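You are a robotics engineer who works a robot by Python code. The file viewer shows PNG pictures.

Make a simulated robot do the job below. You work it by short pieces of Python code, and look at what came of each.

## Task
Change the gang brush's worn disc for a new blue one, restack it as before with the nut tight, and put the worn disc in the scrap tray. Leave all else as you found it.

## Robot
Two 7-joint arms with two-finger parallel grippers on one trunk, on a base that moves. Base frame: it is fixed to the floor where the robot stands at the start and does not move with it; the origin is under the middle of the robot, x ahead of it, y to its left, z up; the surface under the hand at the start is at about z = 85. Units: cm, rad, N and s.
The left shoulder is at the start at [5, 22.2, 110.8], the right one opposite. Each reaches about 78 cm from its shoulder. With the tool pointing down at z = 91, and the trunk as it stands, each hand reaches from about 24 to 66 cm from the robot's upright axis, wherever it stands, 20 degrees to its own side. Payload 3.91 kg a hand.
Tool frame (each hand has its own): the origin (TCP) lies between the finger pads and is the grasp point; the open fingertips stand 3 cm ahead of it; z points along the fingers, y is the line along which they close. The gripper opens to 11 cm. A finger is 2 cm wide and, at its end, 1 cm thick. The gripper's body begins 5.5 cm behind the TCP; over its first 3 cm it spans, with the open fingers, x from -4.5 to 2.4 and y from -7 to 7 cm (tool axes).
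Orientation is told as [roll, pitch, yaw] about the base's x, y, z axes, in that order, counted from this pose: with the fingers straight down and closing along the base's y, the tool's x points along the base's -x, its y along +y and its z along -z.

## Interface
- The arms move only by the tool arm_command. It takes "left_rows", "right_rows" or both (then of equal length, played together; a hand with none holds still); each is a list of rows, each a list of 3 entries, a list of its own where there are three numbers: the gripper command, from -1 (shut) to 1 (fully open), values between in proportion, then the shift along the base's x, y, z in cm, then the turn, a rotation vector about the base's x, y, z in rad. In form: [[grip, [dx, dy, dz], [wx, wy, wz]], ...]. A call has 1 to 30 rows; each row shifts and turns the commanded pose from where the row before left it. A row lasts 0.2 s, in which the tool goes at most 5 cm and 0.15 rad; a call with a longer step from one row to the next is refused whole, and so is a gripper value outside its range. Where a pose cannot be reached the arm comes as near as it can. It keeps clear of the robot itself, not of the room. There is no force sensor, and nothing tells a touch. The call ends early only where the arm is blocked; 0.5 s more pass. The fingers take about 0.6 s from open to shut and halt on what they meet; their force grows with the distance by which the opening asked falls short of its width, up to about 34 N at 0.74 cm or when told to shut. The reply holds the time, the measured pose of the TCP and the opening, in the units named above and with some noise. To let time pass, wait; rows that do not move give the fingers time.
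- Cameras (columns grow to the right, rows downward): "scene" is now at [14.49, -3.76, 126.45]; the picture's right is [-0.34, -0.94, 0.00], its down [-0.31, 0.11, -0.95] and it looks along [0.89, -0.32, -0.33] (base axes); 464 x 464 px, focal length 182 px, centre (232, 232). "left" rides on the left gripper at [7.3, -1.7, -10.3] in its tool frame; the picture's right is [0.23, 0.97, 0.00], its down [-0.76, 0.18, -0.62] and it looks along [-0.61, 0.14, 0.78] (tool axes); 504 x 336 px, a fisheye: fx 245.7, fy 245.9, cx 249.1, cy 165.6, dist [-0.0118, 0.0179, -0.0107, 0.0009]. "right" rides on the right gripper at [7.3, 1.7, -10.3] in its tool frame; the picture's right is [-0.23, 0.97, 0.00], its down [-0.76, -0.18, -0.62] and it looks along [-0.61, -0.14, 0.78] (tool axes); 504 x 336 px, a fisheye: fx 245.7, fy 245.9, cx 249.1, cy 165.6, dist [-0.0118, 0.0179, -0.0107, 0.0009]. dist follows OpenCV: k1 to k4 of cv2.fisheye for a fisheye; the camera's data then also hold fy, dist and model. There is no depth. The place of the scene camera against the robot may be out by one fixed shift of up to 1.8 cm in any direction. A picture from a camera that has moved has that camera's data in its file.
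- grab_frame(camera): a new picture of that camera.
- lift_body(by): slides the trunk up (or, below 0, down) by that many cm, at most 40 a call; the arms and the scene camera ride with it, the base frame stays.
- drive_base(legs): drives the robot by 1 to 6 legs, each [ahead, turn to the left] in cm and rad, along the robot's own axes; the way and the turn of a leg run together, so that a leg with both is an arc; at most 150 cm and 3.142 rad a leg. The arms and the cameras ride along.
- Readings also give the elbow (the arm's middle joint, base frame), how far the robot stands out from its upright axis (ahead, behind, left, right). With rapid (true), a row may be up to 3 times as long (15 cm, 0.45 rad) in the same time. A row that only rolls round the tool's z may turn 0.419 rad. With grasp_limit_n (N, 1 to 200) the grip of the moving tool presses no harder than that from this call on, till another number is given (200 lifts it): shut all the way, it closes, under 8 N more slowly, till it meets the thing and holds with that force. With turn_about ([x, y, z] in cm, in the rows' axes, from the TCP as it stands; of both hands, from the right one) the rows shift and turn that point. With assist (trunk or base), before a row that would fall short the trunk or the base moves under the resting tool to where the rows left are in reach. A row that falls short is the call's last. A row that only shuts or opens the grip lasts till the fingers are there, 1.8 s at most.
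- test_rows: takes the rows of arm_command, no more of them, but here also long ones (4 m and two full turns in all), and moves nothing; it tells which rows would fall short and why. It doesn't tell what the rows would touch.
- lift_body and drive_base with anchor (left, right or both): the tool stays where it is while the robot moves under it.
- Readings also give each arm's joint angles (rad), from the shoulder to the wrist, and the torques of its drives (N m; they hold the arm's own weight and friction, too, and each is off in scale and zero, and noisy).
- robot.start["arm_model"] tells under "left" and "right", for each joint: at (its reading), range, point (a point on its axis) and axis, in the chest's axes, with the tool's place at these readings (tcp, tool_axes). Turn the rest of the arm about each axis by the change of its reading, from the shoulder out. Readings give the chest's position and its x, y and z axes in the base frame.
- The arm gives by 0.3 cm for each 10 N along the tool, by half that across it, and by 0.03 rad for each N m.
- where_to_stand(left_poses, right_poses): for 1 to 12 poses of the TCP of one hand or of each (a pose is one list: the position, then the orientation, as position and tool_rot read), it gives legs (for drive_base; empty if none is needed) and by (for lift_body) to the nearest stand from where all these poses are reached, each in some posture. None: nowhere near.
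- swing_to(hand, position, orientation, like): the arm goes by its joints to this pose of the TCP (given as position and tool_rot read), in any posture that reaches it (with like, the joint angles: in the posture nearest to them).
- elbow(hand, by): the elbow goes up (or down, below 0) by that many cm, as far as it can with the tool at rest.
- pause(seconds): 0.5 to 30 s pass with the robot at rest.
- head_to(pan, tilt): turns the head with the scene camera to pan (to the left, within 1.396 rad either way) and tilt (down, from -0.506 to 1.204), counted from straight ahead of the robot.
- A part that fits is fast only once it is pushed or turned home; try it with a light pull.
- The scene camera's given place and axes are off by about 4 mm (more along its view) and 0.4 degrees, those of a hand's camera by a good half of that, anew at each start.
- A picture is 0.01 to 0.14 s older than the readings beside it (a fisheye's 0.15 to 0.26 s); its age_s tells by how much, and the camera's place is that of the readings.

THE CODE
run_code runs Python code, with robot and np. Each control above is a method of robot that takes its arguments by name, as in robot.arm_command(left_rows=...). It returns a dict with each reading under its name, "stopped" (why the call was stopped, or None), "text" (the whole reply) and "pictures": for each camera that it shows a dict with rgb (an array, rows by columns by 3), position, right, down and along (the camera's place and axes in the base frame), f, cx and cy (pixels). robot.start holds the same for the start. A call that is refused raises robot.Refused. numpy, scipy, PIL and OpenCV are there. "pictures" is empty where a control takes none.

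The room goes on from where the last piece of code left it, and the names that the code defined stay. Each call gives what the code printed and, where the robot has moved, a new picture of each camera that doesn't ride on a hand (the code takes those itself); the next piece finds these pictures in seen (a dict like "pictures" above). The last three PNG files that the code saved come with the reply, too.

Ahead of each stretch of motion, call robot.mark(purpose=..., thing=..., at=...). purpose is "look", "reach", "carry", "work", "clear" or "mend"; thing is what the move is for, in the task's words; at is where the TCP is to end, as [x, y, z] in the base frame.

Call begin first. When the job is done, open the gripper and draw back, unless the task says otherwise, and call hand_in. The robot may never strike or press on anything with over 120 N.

Request:
begin()

```text
The code runs in /workdir/runs/start0.
time_s: 0.0
left_position: [33.9, -4.55, 122.75]
left_tool_rot: [-0.001, 0.001, 0.0]
left_finger_gap: 11.02
left_joint angles: [2.334, 0.04, -1.485, 1.237, 2.285, -1.887, 1.349]
left_joint torques: [7.27, 2.84, 5.2, -2.72, 0.03, -0.05, 0.05]
left_elbow: [26.3, 21.52, 131.59]
right_position: [33.66, -41.13, 116.18]
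right_tool_rot: [0.001, 0.0, -0.001]
right_finger_gap: 11.02
right_joint angles: [-0.108, 2.011, 0.571, 1.681, -1.052, 1.925, -2.786]
right_joint torques: [5.9, 9.16, 4.77, -2.27, 0.07, 0.04, -0.09]
right_elbow: [8.17, -48.85, 124.07]
trunk travel left (down, up): [-35.0, 13.2]
robot x, y, heading: [-0.19, -0.09, -0.003]
stands out: [38.3, 29.3, 29.3, 55.5]
chest position: [0.03, 0.01, 110.79]
chest axes: [[1.0, 0.0, 0.0], [0.0, 1.0, 0.0], [0.0, 0.0, 1.0]]
head pan, tilt: [-0.344, 0.333]
at 0 s; pictures: scene
```

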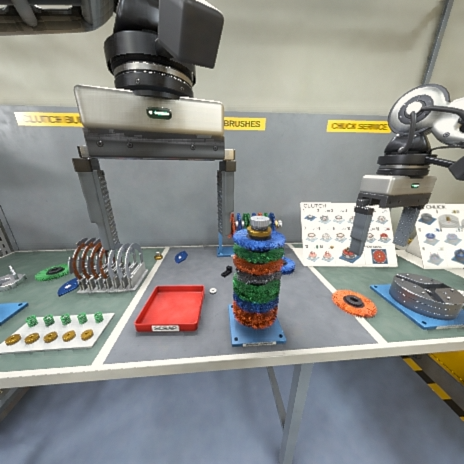

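```python
from PIL import Image
import cv2, json
print(robot.start.keys())
print(robot.start['arm_model'])
def save(p,name,scale=2,crop=None):
    a=p['rgb'] if isinstance(p,dict) else p
    im=Image.fromarray(np.asarray(a).astype(np.uint8))
    if crop: im=im.crop(crop)
    im=im.resize((int(im.width*scale),int(im.height*scale)),Image.LANCZOS)
    im.save(name)
P={}
for c in ['scene','left','right']:
    r=robot.grab_frame(camera=c)
    P[c]=r['pictures'][c]
    print({k:v for k,v in P[c].items() if k!='rgb'})
save(P['scene'],'s.png',5,(120,190,340,370))
save(P['left'],'l.png',2)
save(P['right'],'r.png',2)
```

```text
dict_keys(['stopped', 'text', 'time_s', 'left_position', 'left_tool_rot', 'left_finger_gap', 'left_joint angles', 'left_joint torques', 'left_elbow', 'right_position', 'right_tool_rot', 'right_finger_gap', 'right_joint angles', 'right_joint torques', 'right_elbow', 'trunk travel left (down, up)', 'robot x, y, heading', 'stands out', 'chest position', 'chest axes', 'head pan, tilt', 'pictures', 'arm_model'])
{'left': {'at': [2.33298, 0.04067, -1.4858, 1.23761, 2.28516, -1.886, 1.34966], 'range': [[-1.15192, 2.96706], [-0.40143, 2.56563], [-2.56563, 2.56563], [0.03491, 2.51327], [-2.86234, 2.86234], [-2.00713, 2.00713], [-3.00197, 3.00197]], 'point': [[5.0, 15.78, 0.0], [5.0, 22.22, 0.0], [11.45, 22.59, 6.16], [26.45, 21.44, 20.71], [29.76, 13.62, 24.82], [33.84, -4.54, 30.89], [33.84, -4.54, 25.39]], 'axis': [[0.0, -1.0, 0.0], [-0.6906, 0.0, 0.7233], [-0.7227, -0.0407, -0.69], [0.6906, -0.0848, -0.7183], [-0.2086, 0.9275, -0.3101], [-0.9756, -0.2194, 0.0], [0.0, 0.0002, 1.0]], 'slides': [False, False, False, False, False, False, False], 'tcp': [33.84, -4.54, 11.89], 'tool_axes': [[-1.0, -0.0002, 0.0], [-0.0002, 1.0, -0.0002], [0.0, -0.0002, -1.0]]}, 'right':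 {'at': [-0.10804, 2.01027, 0.5702, 1.68162, -1.05296, 1.9244, -2.78467], 'range': [[-1.15192, 2.96706], [-0.40143, 2.56563], [-2.56563, 2.56563], [0.03491, 2.51327], [-2.86234, 2.86234], [-2.00713, 2.00713], [-3.00197, 3.00197]], 'point': [[5.0, -15.78, 0.0], [5.0, -22.22, 0.0], [5.41, -30.3, 3.78], [8.14, -48.7, 13.38], [16.53, -47.42, 17.49], [33.75, -40.99, 24.26], [33.75, -40.99, 18.76]], 'axis': [[0.0, -1.0, 0.0], [-0.9942, 0.0, 0.1079], [0.0459, -0.905, 0.4229], [-0.4544, 0.3581, 0.8156], [0.8791, 0.3283, 0.3456], [-0.35, 0.9367, 0.0006], [-0.0008, 0.0003, -1.0]], 'slides': [False, False, False, False, False, False, False], 'tcp': [33.73, -40.99, 5.26], 'tool_axes': [[-1.0, -0.0007, 0.0008], [-0.0007, 1.0, 0.0003], [-0.0008, 0.0003, -1.0]]}}
{'position': array([ 14.49,  -3.76, 126.45]), 'right': array([-0.3372, -0.9414,  0.    ]), 'down': array([-0.3075,  0.1102, -0.9451]), 'along': array([ 0.8898, -0.3187, -0.3267]), 'f': 181.9, 'cx': 232.0, 'cy': 232.0, 'age_s': 0.048}
{'position': array([ 26.59,  -6.17, 133.12]), 'right': array([-2.282e-01,  9.736e-01, -7.000e-04]), 'down': array([0.7619, 0.179 , 0.6225]), 'along': array([ 0.6062,  0.1416, -0.7827]), 'f': 245.7, 'cx': 249.1, 'cy': 165.6, 'fy': 245.9, 'dist': array([-0.0118,  0.0179, -0.0107,  0.0009]), 'model': 'fisheye', 'age_s': 0.167}
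{'position': array([ 26.42, -39.1 , 126.31]), 'right': array([2.266e-01, 9.740e-01, 1.000e-04]), 'down': array([ 0.7635, -0.1776,  0.621 ]), 'along': array([ 0.6048, -0.1406, -0.7838]), 'f': 245.7, 'cx': 249.1, 'cy': 165.6, 'fy': 245.9, 'dist': array([-0.0118,  0.0179, -0.0107,  0.0009]), 'model': 'fisheye', 'age_s': 0.193}
at 0 s; pictures: s.png, l.png, r.png
```

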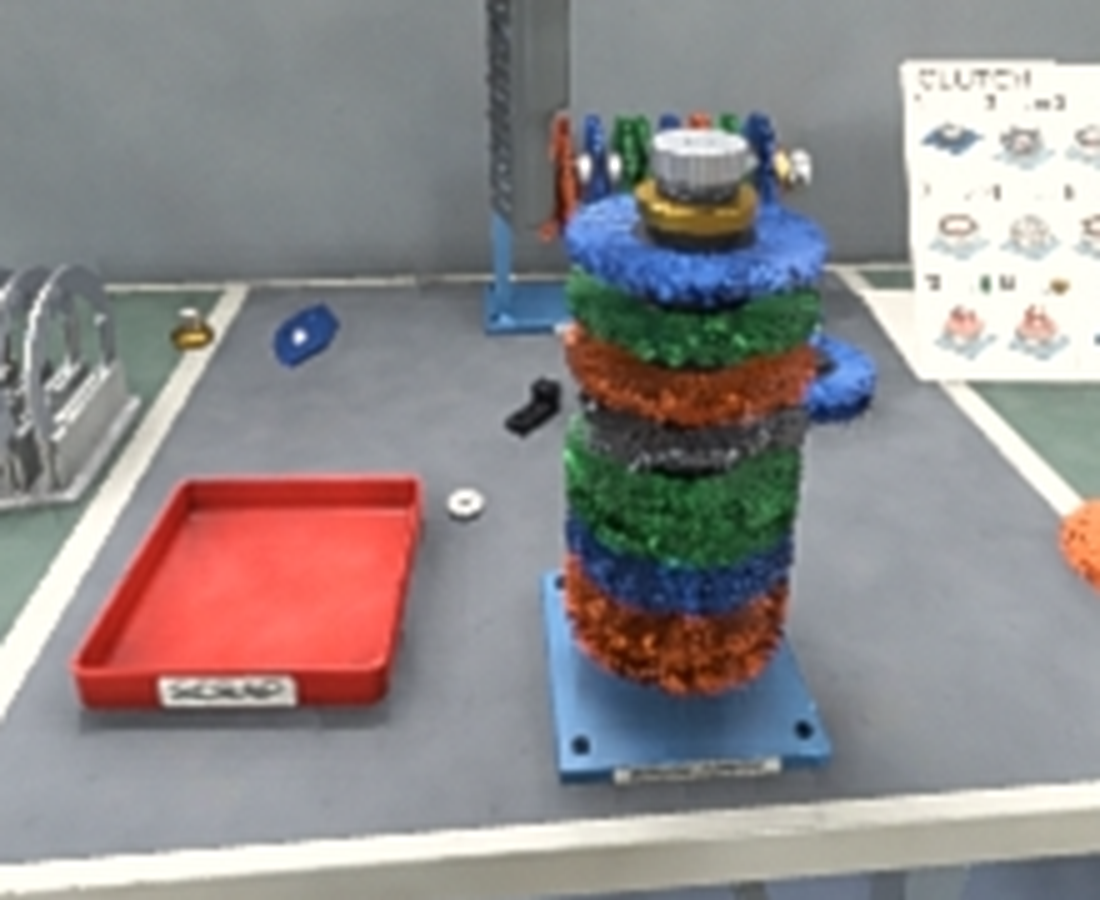

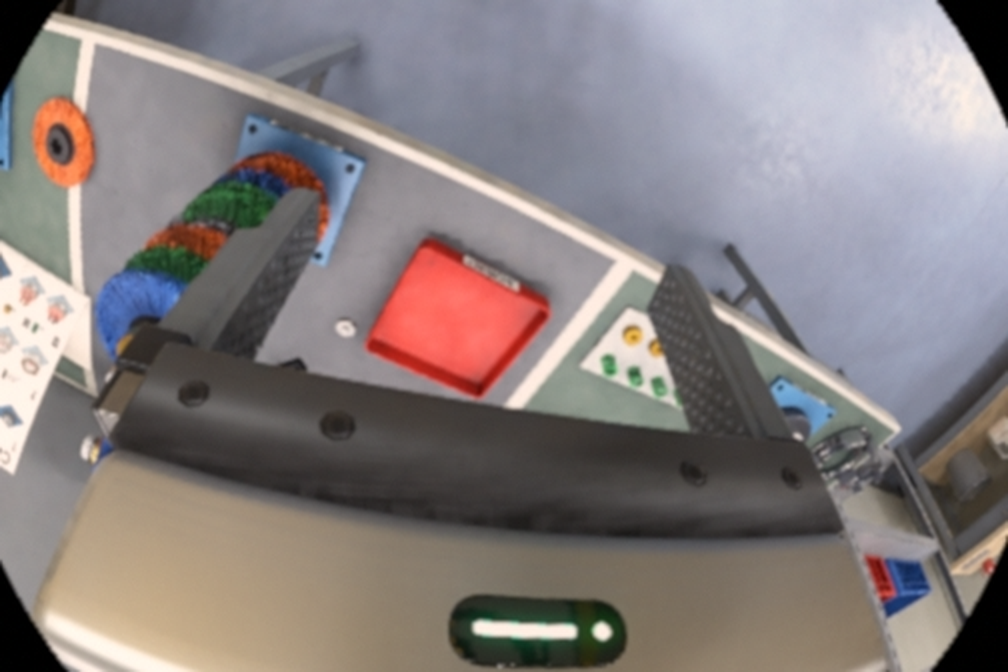

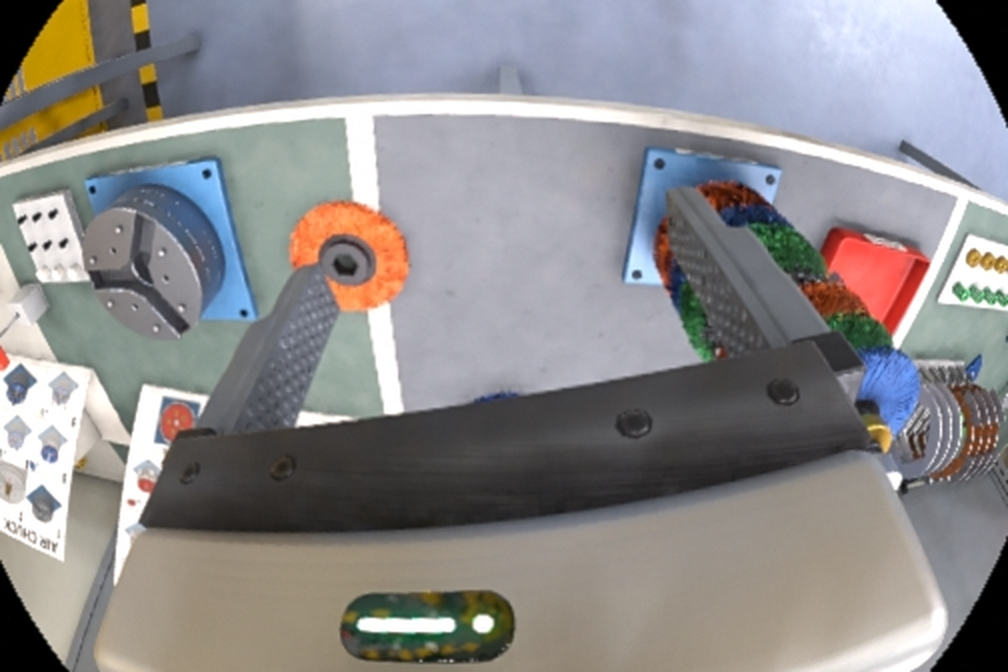

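```python
from scipy.spatial.transform import Rotation as Rot
def grab(c,n=4):
    ps=[robot.grab_frame(camera=c)['pictures'][c] for _ in range(n)]
    p=dict(ps[-1]); p['rgb']=np.mean([q['rgb'].astype(float) for q in ps],0).round().astype(np.uint8)
    for k in ['position','right','down','along']:
        p[k]=np.mean([q[k] for q in ps],0)
    return p
def ray(p,u,v):
    if p.get('model')=='fisheye':
        K=np.array([[p['f'],0,p['cx']],[0,p['fy'],p['cy']],[0,0,1]])
        x=(u-p['cx'])/p['f']; y=(v-p['cy'])/p['fy']; td=np.hypot(x,y); t=td; k=p['dist']
        for _ in range(20):
            t=td/(1+k[0]*t**2+k[1]*t**4+k[2]*t**6+k[3]*t**8)
        s=np.sin(t)/max(td,1e-9); d=np.array([x*s,y*s,np.cos(t)])
    else:
        d=np.array([(u-p['cx'])/p['f'],(v-p['cy'])/p['f'],1.])
    d=d[0]*np.array(p['right'])+d[1]*np.array(p['down'])+d[2]*np.array(p['along'])
    return d/np.linalg.norm(d)
def onz(p,u,v,z):
    d=ray(p,u,v); o=np.array(p['position']); return o+d*(z-o[2])/d[2]
def proj(p,X):
    X=np.atleast_2d(np.array(X,float))-np.array(p['position'])
    c=np.stack([X@np.array(p['right']),X@np.array(p['down']),X@np.array(p['along'])],1)
    if p.get('model')=='fisheye':
        r=np.hypot(c[:,0],c[:,1]); t=np.arctan2(r,c[:,2]); k=p['dist']
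        td=t*(1+k[0]*t**2+k[1]*t**4+k[2]*t**6+k[3]*t**8); s=td/np.maximum(r,1e-9)
        return np.stack([p['cx']+p['f']*c[:,0]*s,p['cy']+p['fy']*c[:,1]*s],1)
    return np.stack([p['cx']+p['f']*c[:,0]/c[:,2],p['cy']+p['f']*c[:,1]/c[:,2]],1)
def tri(obs):
    A=np.zeros((3,3));b=np.zeros(3)
    for p,u,v in obs:
        d=ray(p,u,v);M=np.eye(3)-np.outer(d,d);A+=M;b+=M@np.array(p['position'])
    X=np.linalg.solve(A,b)
    return X,[np.round(proj(p,X)[0]-[u,v],1) for p,u,v in obs]
from PIL import ImageDraw
def view(p,name,scale,crop=None,grid=10,curves=(),gamma=1.0):
    a=p['rgb']
    if gamma!=1: a=(255*(a/255.)**gamma).astype(np.uint8)
    if crop is None: crop=(0,0,a.shape[1],a.shape[0])
    im=Image.fromarray(a).crop(crop); im=im.resize((int(im.width*scale),int(im.height*scale)),Image.BICUBIC)
    d=ImageDraw.Draw(im)
    if grid:
        for u in range((crop[0]//grid+1)*grid,crop[2],grid):
            x=(u-crop[0]+.5)*scale; d.line([(x,0),(x,6)],fill=(255,255,0)); d.text((x-8,7),str(u),fill=(255,255,0))
        for v in range((crop[1]//grid+1)*grid,crop[3],grid):
            y=(v-crop[1]+.5)*scale; d.line([(0,y),(6,y)],fill=(255,255,0)); d.text((8,y-5),str(v),fill=(255,255,0))
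    for X,col in curves:
        q=(proj(p,X)-np.array(crop[:2])+.5)*scale
        if len(q)==1: d.ellipse([q[0,0]-2,q[0,1]-2,q[0,0]+2,q[0,1]+2],outline=col)
        else: d.line([tuple(x) for x in q],fill=col)
    im.save(name)
def circ(c,r,n=48):
    t=np.linspace(0,2*np.pi,n+1); return np.array(c)+r*np.stack([np.cos(t),np.sin(t),0*t],1)
S0=grab('scene',8); L0=grab('left',6); R0=grab('right',6)
view(S0,'s.png',8,(200,200,320,355))
view(L0,'l.png',5,(0,20,220,250))
view(R0,'r.png',4,(130,50,504,280),grid=20)
```

```text
at 0 s; pictures: s.png, l.png, r.png
```

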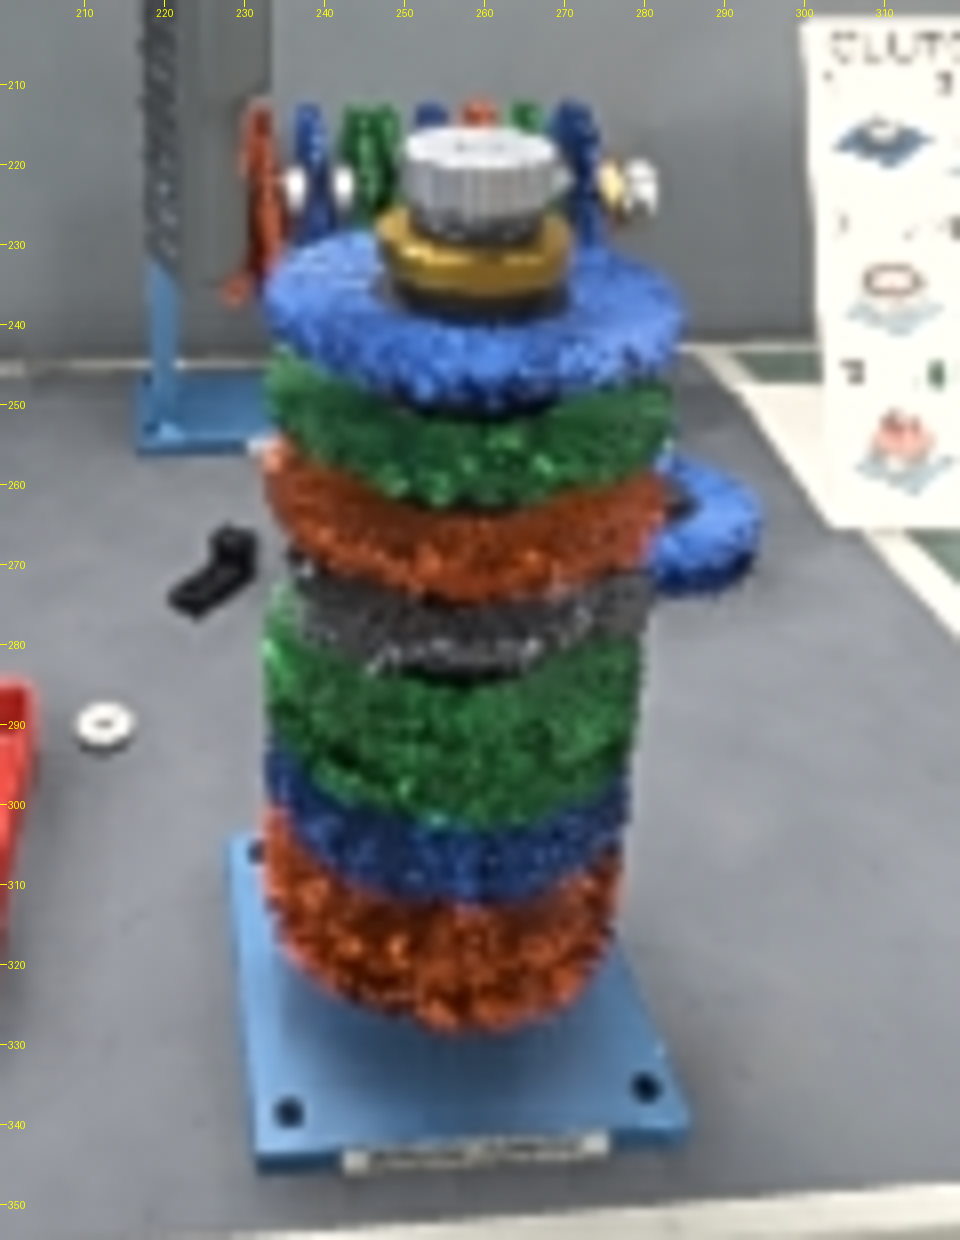

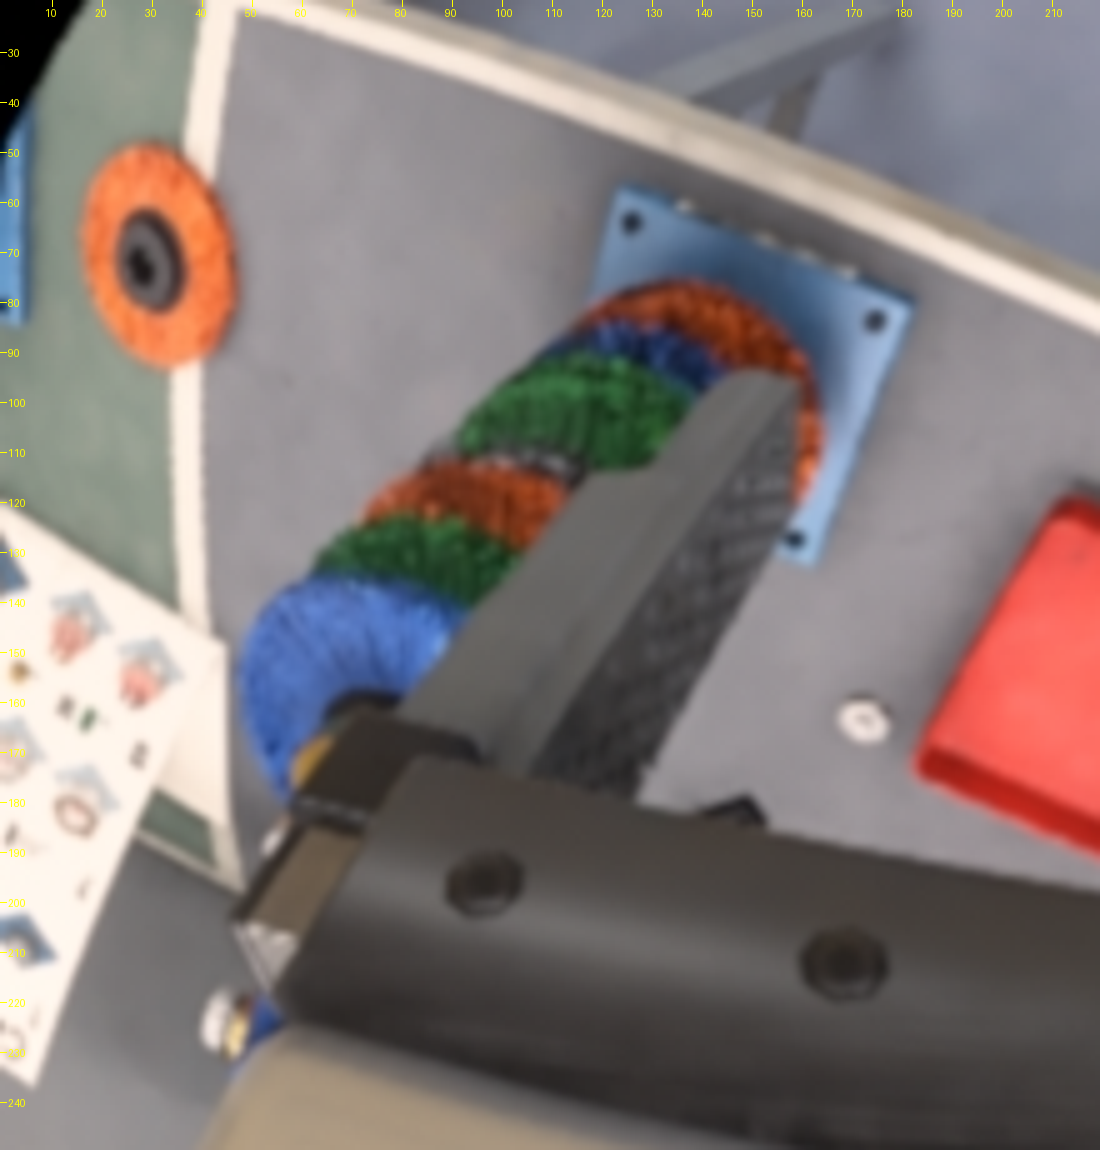

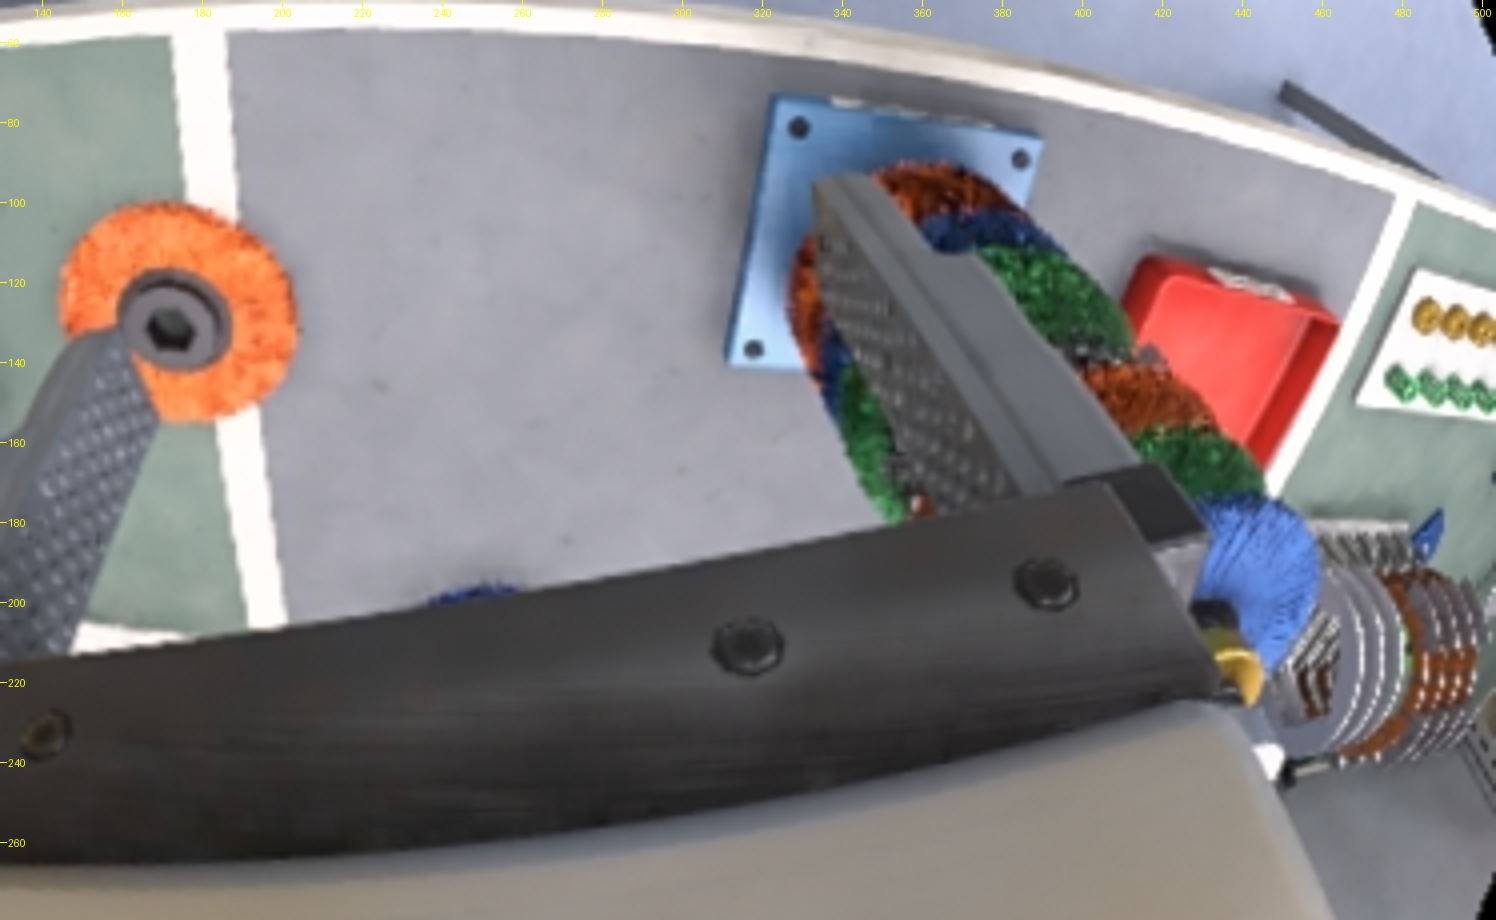

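```python
np.set_printoptions(precision=2,suppress=True,linewidth=150)
print('FL',tri([(S0,235.6,338.5),(L0,174.5,83.5),(R0,384.5,89.2)]))
print('FR',tri([(S0,280.2,335.3),(L0,126,64),(R0,329,81.3)]))
print('FL',tri([(L0,174.5,83.5),(R0,384.5,89.2)]))
print('FR',tri([(L0,126,64),(R0,329,81.3)]))
print('BL',tri([(S0,231.3,305.8),(L0,158.5,127.5)]))
print('orange',tri([(L0,28.5,72.5),(R0,172.5,131)]))
print('washer',tri([(S0,212.4,289.8),(L0,172.3,163.5)]))
for z in [85,86]:
    print(z,onz(R0,317.8,136.5,z),onz(L0,158.5,127.5,z))
view(S0,'s.png',3.2,(0,180,464,400),grid=20)
```

```text
FL (array([ 45.83, -16.9 ,  86.15]), [array([3.6, 2.1]), array([2.3, 1.4]), array([1.6, 2.3])])
FR (array([ 42.94, -28.1 ,  86.02]), [array([4.2, 2. ]), array([2.3, 1.3]), array([2. , 2.8])])
FL (array([ 45.38, -17.35,  86.31]), [array([ 0.2, -0.6]), array([0.1, 0.7])])
FR (array([ 42.43, -28.49,  86.28]), [array([ 0.2, -0.8]), array([0.1, 1. ])])
BL (array([ 55.31, -18.9 ,  88.64]), [array([ 2.4, -0.6]), array([3.2, 0.7])])
orange (array([ 45.82, -58.79,  86.53]), [array([ 0.3, -1.2]), array([0.2, 1.5])])
washer (array([ 65.01, -15.51,  88.21]), [array([ 1.8, -0.4]), array([2.5, 0.6])])
85 [ 54.14 -31.3   85.  ] [ 57.62 -20.74  85.  ]
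86 [ 53.47 -31.48  86.  ] [ 56.97 -20.44  86.  ]
at 0 s; pictures: s.png
```

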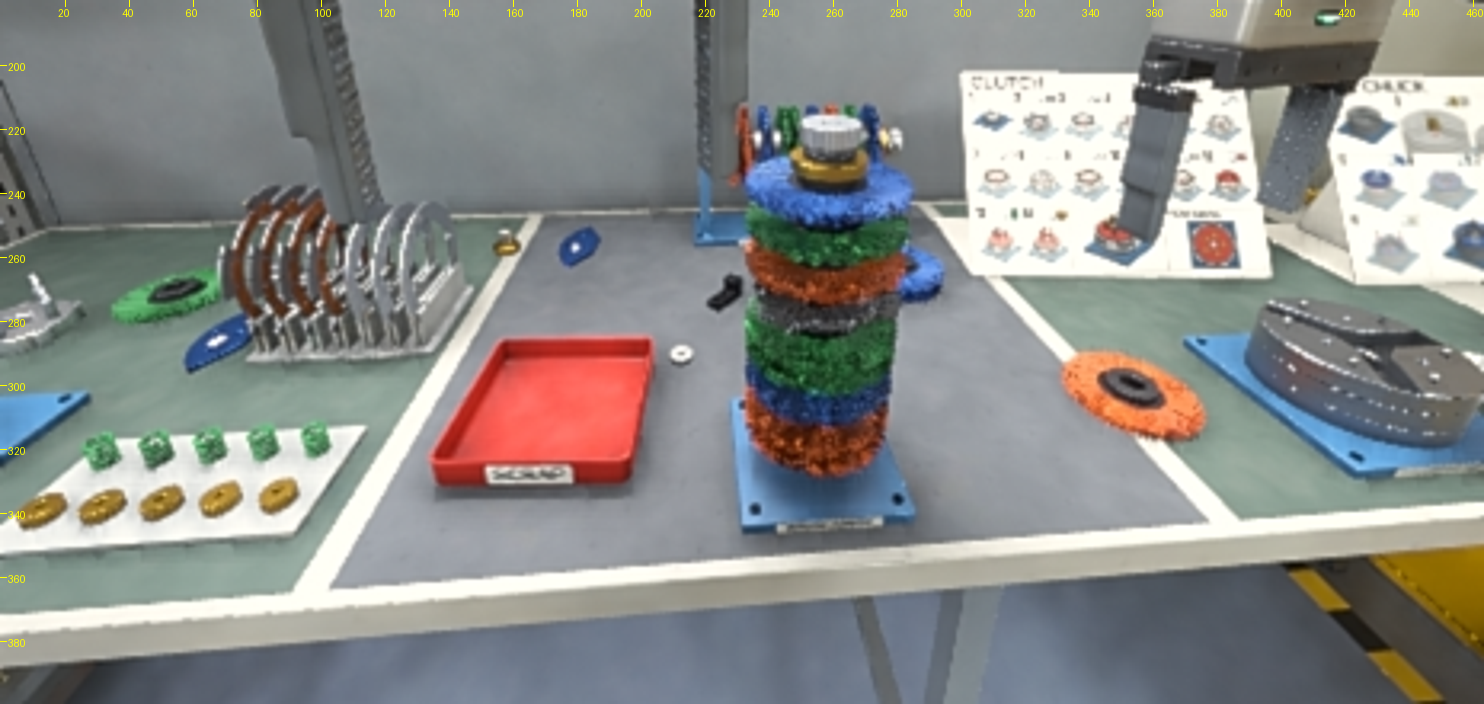

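```python
from scipy.optimize import least_squares
def adj(p,dp,dr):
    q=dict(p); R=Rot.from_rotvec(dr).as_matrix()
    q['position']=np.array(p['position'])+dp
    for k in ['right','down','along']: q[k]=R@np.array(p[k])
    return q
def adjc(p,x):  # offsets in the camera's own axes
    M=np.stack([p['right'],p['down'],p['along']],1)
    return adj(p,M@x[:3],M@x[3:6])
obs={'FL':[('S',235.6,338.5),('L',174.5,83.5),('R',384.5,89.2)],
'FR':[('S',280.2,335.3),('L',126,64),('R',329,81.3)],
'BL':[('S',231.3,305.8),('L',158.5,127.5)],
'BR':[('R',317.8,136.5)],
'or':[('L',28.8,72.3),('R',172.3,131.3),('S',353,299.5)],
'wa':[('S',212.4,289.8),('L',172.3,163.5)]}
cams={'S':S0,'L':L0,'R':R0}
def pts(x):
    c=x[18:21];a=x[21];h=x[22]
    ex=np.array([np.cos(a),np.sin(a),0]);ey=np.array([-np.sin(a),np.cos(a),0])
    return {'FL':c-h*ex+h*ey,'FR':c-h*ex-h*ey,'BL':c+h*ex+h*ey,'BR':c+h*ex-h*ey,'or':x[23:26],'wa':x[26:29]}
def res(x):
    C={'S':adjc(S0,x[0:6]),'L':adjc(L0,x[6:12]),'R':adjc(R0,x[12:18])};X=pts(x);r=[]
    for k,o in obs.items():
        for c,u,v in o: r+=list((proj(C[c],X[k])[0]-[u,v])/(0.4 if k not in['or'] else 1))
    r+=list(x[0:3]/1.1)+list(x[3:6]/0.006)+list(x[6:9]/.2)+list(x[9:12]/.005)+list(x[12:15]/.2)+list(x[15:18]/.005)
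    r+=[(x[28]-85.4)/.5]
    return np.array(r)
x0=np.r_[np.zeros(18),49.6,-24.4,86.2,-.26,5.75,45.8,-58.8,86.5,67,-16,85.5]
sol=least_squares(res,x0);x=sol.x
np.set_printoptions(precision=3)
print(x[:18].reshape(3,6),x[18:],sol.fun.round(1))
Sc=adjc(S0,x[0:6]);Lc=adjc(L0,x[6:12]);Rc=adjc(R0,x[12:18]);cal0=x.copy()
print(Sc['position'])
AX=x[18:20]
def onaxis(p,u,v,off=0):
    d=ray(p,u,v);o=p['position'];t=((AX-o[:2])@d[:2]-off*np.linalg.norm(d[:2]))/(d[:2]@d[:2]);return o+t*d
print('nut top',onaxis(Sc,259.5,217.8))
for n,(u,v) in dict(nutL=(249.5,219),nutR=(269.5,219),brL=(246.5,229),brR=(271,229),blL=(232.5,236),blR=(285,236)).items(): print(n,onaxis(Sc,u,v))
for u,v in [(144,122),(204,128),(171,99.5),(176,155),(158.5,129),(187,129)]: print(onz(Rc,u,v,86.3))
for u,v in [(294.5,265),(285,273),(284,256)]: print('blue',onz(Sc,u,v,86.3))
print('blue near edge',onz(Rc,249,195.5,86.3))
for u,v in [(155.5,285),(203.5,285),(197,323),(134,324)]: print('tray',onz(Sc,u,v,87.5))
```

```text
[[ 1.165  0.213 -0.724 -0.002  0.004 -0.002]
 [ 0.059 -0.041  0.018  0.001  0.001  0.003]
 [-0.008  0.067  0.035 -0.003  0.    -0.002]] [ 49.648 -24.376  85.981  -0.262   5.808  46.193 -59.238  85.774  67.048 -16.626  85.551] [-0.5 -0.1  0.3  0.4 -0.3 -0.2  0.1 -0.2 -0.1 -0.3 -0.1 -0.1  0.8  0.1  0.1 -0.3  0.4  0.4  0.2  0.1  0.1  0.1  0.4  0.  -0.3  0.3 -0.3  0.1  1.1
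  0.2 -0.7 -0.4  0.6 -0.3  0.3 -0.2  0.1  0.1  0.3  0.5 -0.   0.3  0.2 -0.6  0.  -0.3  0.3]
[ 13.387  -4.603 126.486]
nut top [ 49.592 -24.478 115.771]
nutL [ 50.587 -22.414 115.414]
nutR [ 48.38  -26.41  115.622]
brL [ 50.819 -21.832 112.952]
brR [ 48.082 -26.822 113.259]
blL [ 51.748 -18.637 111.246]
blR [ 45.92  -29.289 111.976]
[ 42.358 -63.9    86.3  ]
[ 46.808 -52.606  86.3  ]
[ 39.547 -56.65   86.3  ]
[ 51.422 -60.508  86.3  ]
[ 44.661 -61.575  86.3  ]
[ 46.184 -55.908  86.3  ]
blue [ 70.935 -54.929  86.3  ]
blue [ 66.804 -47.044  86.3  ]
blue [ 79.957 -55.764  86.3  ]
blue near edge [ 66.207 -48.36   86.3  ]
tray [73.952  2.193 87.5  ]
tray [ 68.25  -13.803  87.5  ]
tray [52.185 -8.796 87.5  ]
tray [57.48   6.978 87.5  ]
at 0 s; pictures: none, as the robot has not moved
```

```python
for n,v in [('nut top front',220.6),('nut knurl bottom',226),('neck bottom',229.5)]: print(n,onaxis(Sc,259.5,v,2.25))
for n,v in [('brass top',231.5),('brass bot',235.5),('hub bot',239.3)]: print(n,onaxis(Sc,259.5,v,2.85))
for n,v in [('blue top',244),('blue bot',250),('green bot',262.5),('orange bot',274),('worn bot',283),('green2 bot',302.5),('blue bot',312),('orange bot',328)]: print(n,onaxis(Sc,258,v,6.1 if n!='worn bot' else 5.3))
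view(S0,'s.png',14,(225,205,295,290),grid=5,gamma=0.7)
view(S0,'s2.png',14,(325,280,385,325),grid=5,gamma=0.7)
view(R0,'r.png',12,(135,90,215,165),grid=5)
```

```text
nut top front [ 47.604 -23.424 115.722]
nut knurl bottom [ 47.572 -23.48  114.483]
neck bottom [ 47.551 -23.517 113.667]
brass top [ 47.015 -23.248 113.4  ]
brass bot [ 46.991 -23.29  112.462]
hub bot [ 46.967 -23.331 111.557]
blue top [ 44.253 -21.528 111.756]
blue bot [ 44.22  -21.587 110.398]
green bot [ 44.149 -21.714 107.465]
orange bot [ 44.079 -21.835 104.636]
worn bot [ 44.717 -22.328 101.781]
green2 bot [ 43.885 -22.159  97.031]
blue bot [ 43.814 -22.275  94.288]
orange bot [ 43.684 -22.48   89.405]
at 0 s; pictures: s.png, s2.png, r.png
```

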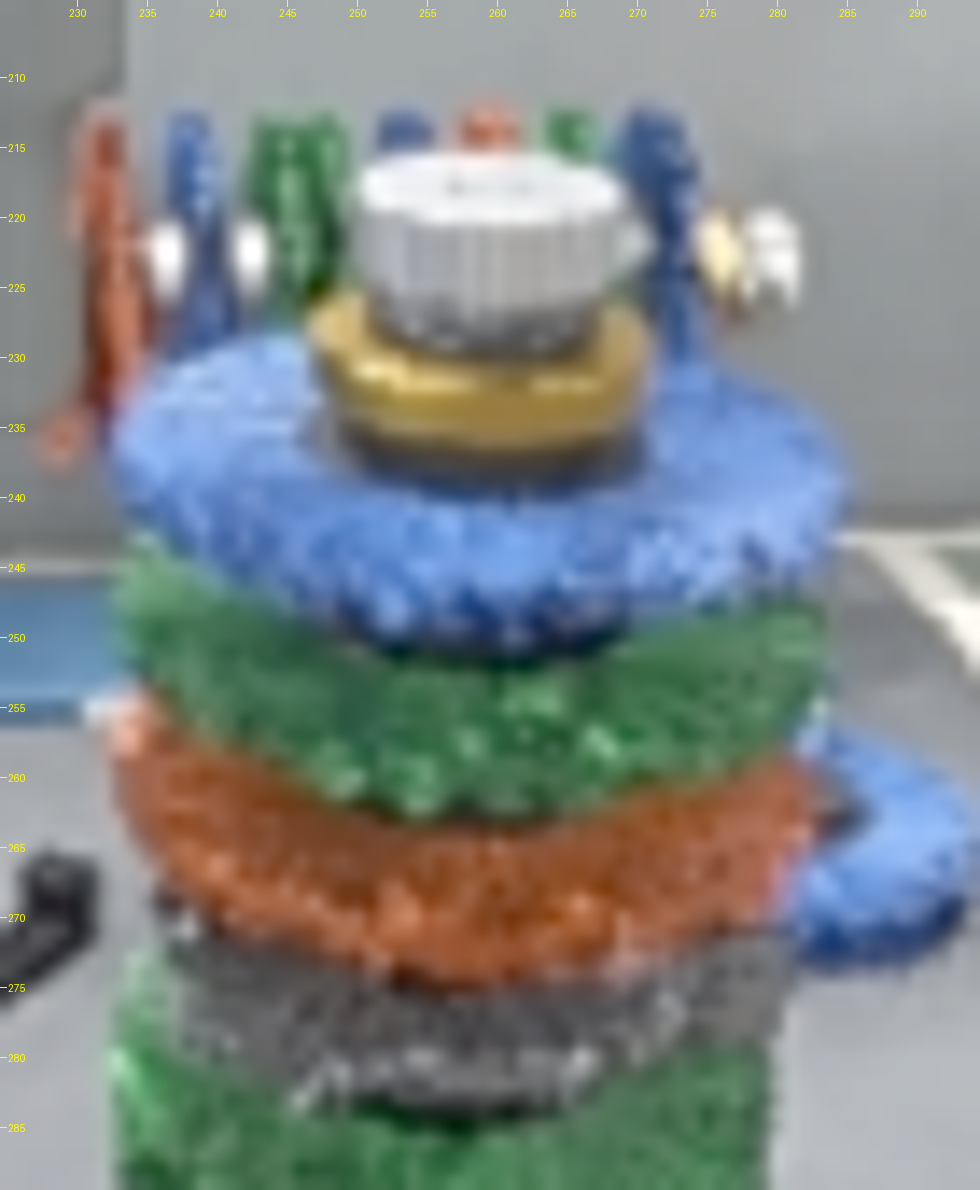

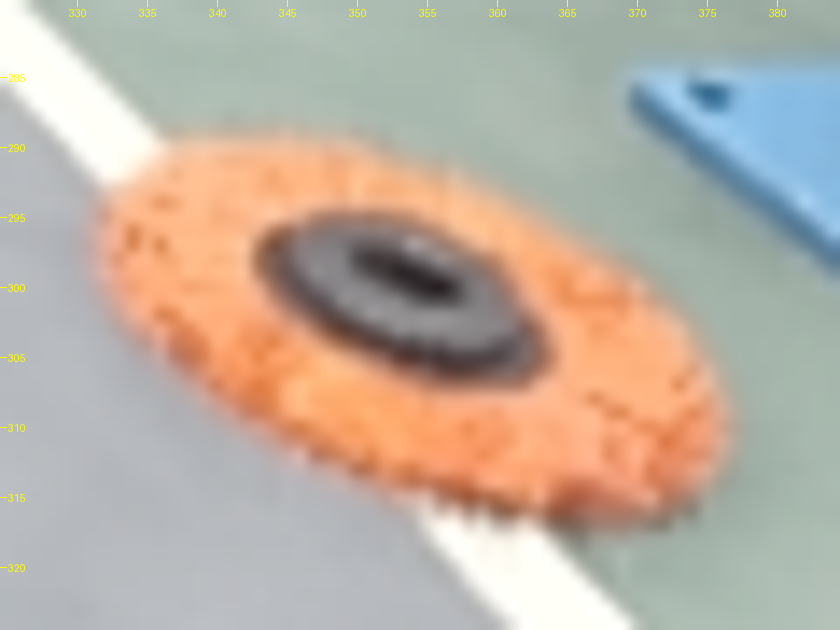

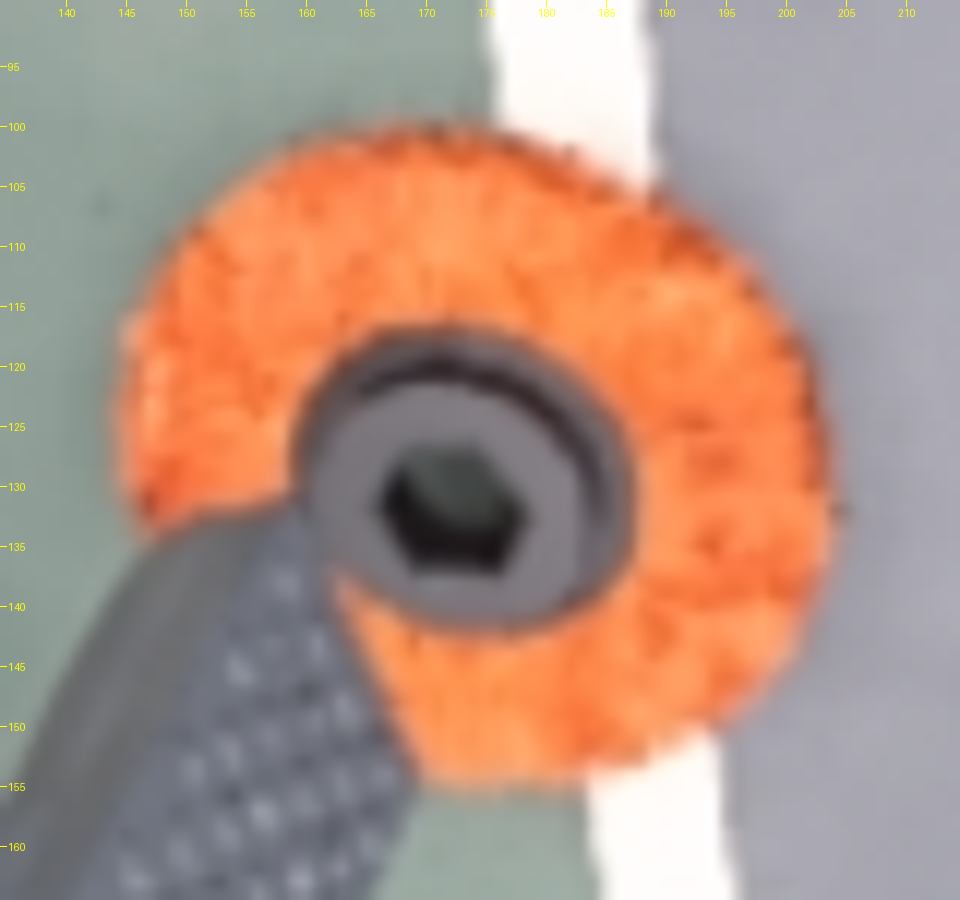

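```python
AM=robot.start['arm_model']
def fk(h,q,chest=(0,0,110.8),head=0.0,full=False):
    m=AM[h];R=np.eye(3);t=np.zeros(3);pts=[]
    for i in range(7):
        a=np.array(m['axis'][i]);a=a/np.linalg.norm(a);p=np.array(m['point'][i])
        pts.append(R@p+t)
        Ri=Rot.from_rotvec(a*(q[i]-m['at'][i])).as_matrix()
        t=R@(p-Ri@p)+t;R=R@Ri
    Rz=Rot.from_euler('z',head).as_matrix()
    X=Rz@(R@np.array(m['tcp'])+t)+chest;T=Rz@R@np.array(m['tool_axes']).T
    if full: return X,T,[Rz@p+chest for p in pts]
    return X,T
T0=np.diag([-1.,1,-1])
def Tof(rpy): return Rot.from_euler('xyz',rpy).as_matrix()@T0
def rpyof(T): return Rot.from_matrix(T@T0.T).as_euler('xyz')
def ik(h,X,T,q0,chest,head,w=0.02):
    rg=np.array(AM[h]['range'])
    def f(q):
        x,t=fk(h,q,chest,head)
        return np.r_[x-X,20*Rot.from_matrix(t@T.T).as_rotvec(),w*(q-q0)]
    s=least_squares(f,np.clip(q0,rg[:,0]+.06,rg[:,1]-.06),bounds=(rg[:,0]+.05,rg[:,1]-.05))
    return s.x,np.linalg.norm(s.fun[:6])
TA=-0.262
eu=np.array([np.cos(TA),np.sin(TA),0]);ev=np.array([-np.sin(TA),np.cos(TA),0])
def tb(u,v,z): return np.array([49.65,-24.38,z])+u*eu+v*ev
def uv(X): d=np.array(X)[:2]-[49.65,-24.38]; return np.array([d@eu[:2],d@ev[:2]])
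def Ttilt(az,th):
    # fingers point down and toward azimuth az, leaning th; camera on the upper side
    f=np.array([np.cos(az),np.sin(az),0]);z=f*np.sin(th)+np.array([0,0,-np.cos(th)]);x=f*np.cos(th)+np.array([0,0,np.sin(th)])
    return np.stack([x,np.cross(z,x),z],1)
print('robot',uv([0,0]),'edge',uv(onz(Sc,232,353.5,85)),uv(onz(Sc,350,343,85)))
print('leg', [uv(onz(Sc,292,450,z)) for z in (0,20,40)])
for u,v in [(155.5,285),(203.5,285),(197,323),(134,324)]: print('tray',uv(onz(Sc,u,v,87.5)))
print('black',uv(onz(Sc,226,271,85.5)),'poster',uv(onz(Sc,303,265,85)))
qR=np.array(robot.start['right_joint angles']);qL=np.array(robot.start['left_joint angles'])
for st in [(-41,8),(-42,6),(-44,8)]:
  for cz in [110.8,116]:
    ch=tb(*st,cz);print(st,cz,ch)
    for n,X,az,th in [('new',tb(26.5,-19.5,88.5),TA,.55),('stackhi',tb(-1,0,121),TA,.55),('stacklo',tb(-1,0,106),TA,.55),('park',tb(-5,-19,88.5),TA,.55),('tray',tb(7,23,90),TA+.6,.55)]:
        q,e=ik('right',X,Ttilt(az,th),np.array([0.2,1.2,0.5,1.6,-1,1.2,0.3]),ch,TA);print('  ',n,q,round(e,2))
    q,e=ik('left',tb(0,0,117.5),Tof([0,0,TA]),qL,ch,TA);print('   Lnut',q,round(e,2))
view(S0,'s.png',4,(60,0,260,260),grid=20,gamma=.6)
view(S0,'s2.png',7,(340,70,464,260),grid=20,gamma=.7)
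```

```text
robot [-54.27   10.688] edge [-8.941  6.937] [ -8.64  -22.991]
leg [array([  4.917, -23.177]), array([ -2.209, -17.977]), array([ -9.335, -12.777])]
tray [16.59  31.961]
tray [15.226 15.034]
tray [-1.588 15.709]
tray [-0.559 32.316]
black [27.208  6.423] poster [ 30.383 -28.964]
(-41, 8) 110.8 [ 12.121  -6.033 110.8  ]
   new [ 1.067  0.429 -0.661  1.011 -2.482  1.291  0.266] 0.0
   stackhi [ 2.038  0.454 -1.154  1.822 -1.55   1.957  1.356] 0.0
   stacklo [-1.102  2.516  1.528  2.192 -1.679  1.504  1.569] 0.92
   park [ 0.867  1.393 -1.115  2.463 -2.306  1.258  1.139] 0.68
   tray [ 1.01  -0.155 -1.064  1.408 -2.605  1.526  0.604] 0.0
   Lnut [ 2.203 -0.119 -1.593  0.978  2.158 -1.829  1.168] 0.0
(-41, 8) 116 [ 12.121  -6.033 116.   ]
   new [ 0.996  0.4   -0.657  0.941 -2.514  1.174  0.247] 0.0
   stackhi [-0.868  2.516  1.571  2.021 -1.424  1.545  1.396] 1.52
   stacklo [-1.102  2.516  1.348  2.257 -1.799  1.364  1.658] 1.23
   park [-0.092  0.928 -0.206  2.422 -2.609  1.459  0.757] 0.0
   tray [ 0.891 -0.154 -1.072  1.362 -2.704  1.431  0.563] 0.0
   Lnut [ 2.129 -0.066 -1.632  1.152  2.121 -1.707  1.239] 0.0
(-42, 6) 110.8 [ 10.637  -7.706 110.8  ]
   new [ 1.105  0.372 -0.689  0.942 -2.498  1.271  0.281] 0.0
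   stackhi [ 2.024  0.382 -1.158  1.756 -1.593  1.957  1.351] 0.0
   stacklo [-1.102  2.516  1.511  2.168 -1.691  1.437  1.548] 2.43
   park [ 0.42   1.148 -0.6    2.463 -2.396  1.502  1.03 ] 0.17
   tray [ 1.045 -0.222 -1.069  1.283 -2.603  1.477  0.589] 0.0
   Lnut [ 2.194 -0.063 -1.599  1.012  2.146 -1.832  1.143] 0.0
(-42, 6) 116 [ 10.637  -7.706 116.   ]
   new [ 1.037  0.343 -0.685  0.866 -2.528  1.152  0.262] 0.0
   stackhi [-0.889  2.516  1.571  2.013 -1.449  1.49   1.389] 3.06
   stacklo [-1.102  2.516  1.34   2.228 -1.802  1.301  1.631] 2.74
   park [ 0.027  0.862 -0.321  2.401 -2.656  1.527  0.775] 0.0
   tray [ 0.931 -0.223 -1.078  1.235 -2.697  1.382  0.554] 0.0
   Lnut [ 2.121 -0.009 -1.638  1.182  2.109 -1.712  1.211] 0.0
(-44, 8) 110.8 [  9.224  -5.256 110.8  ]
   new [ 1.189  0.335 -0.702  0.73  -2.456  1.186  0.175] 0.0
   stackhi [ 1.987  0.426 -1.142  1.729 -1.639  1.957  1.263] 0.0
   stacklo [-1.102  2.516  1.482  2.103 -1.7    1.446  1.485] 1.2
   park [ 0.208  0.971 -0.277  2.388 -2.426  1.593  0.786] 0.0
   tray [ 1.052 -0.178 -1.036  1.273 -2.58   1.458  0.532] 0.0
   Lnut [ 2.178 -0.189 -1.625  0.785  2.124 -1.864  1.041] 0.0
(-44, 8) 116 [  9.224  -5.256 116.   ]
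   new [ 1.136  0.299 -0.705  0.628 -2.466  1.058  0.144] 0.0
   stackhi [-0.924  2.516  1.571  1.949 -1.482  1.526  1.324] 1.99
   stacklo [-1.102  2.516  1.311  2.165 -1.805  1.305  1.574] 1.51
   park [ 0.051  0.895 -0.281  2.322 -2.585  1.471  0.724] 0.0
   tray [ 0.942 -0.181 -1.043  1.224 -2.669  1.362  0.498] 0.0
   Lnut [ 2.103 -0.117 -1.657  0.99   2.096 -1.737  1.128] 0.0
at 0 s; pictures: s.png, s2.png
```

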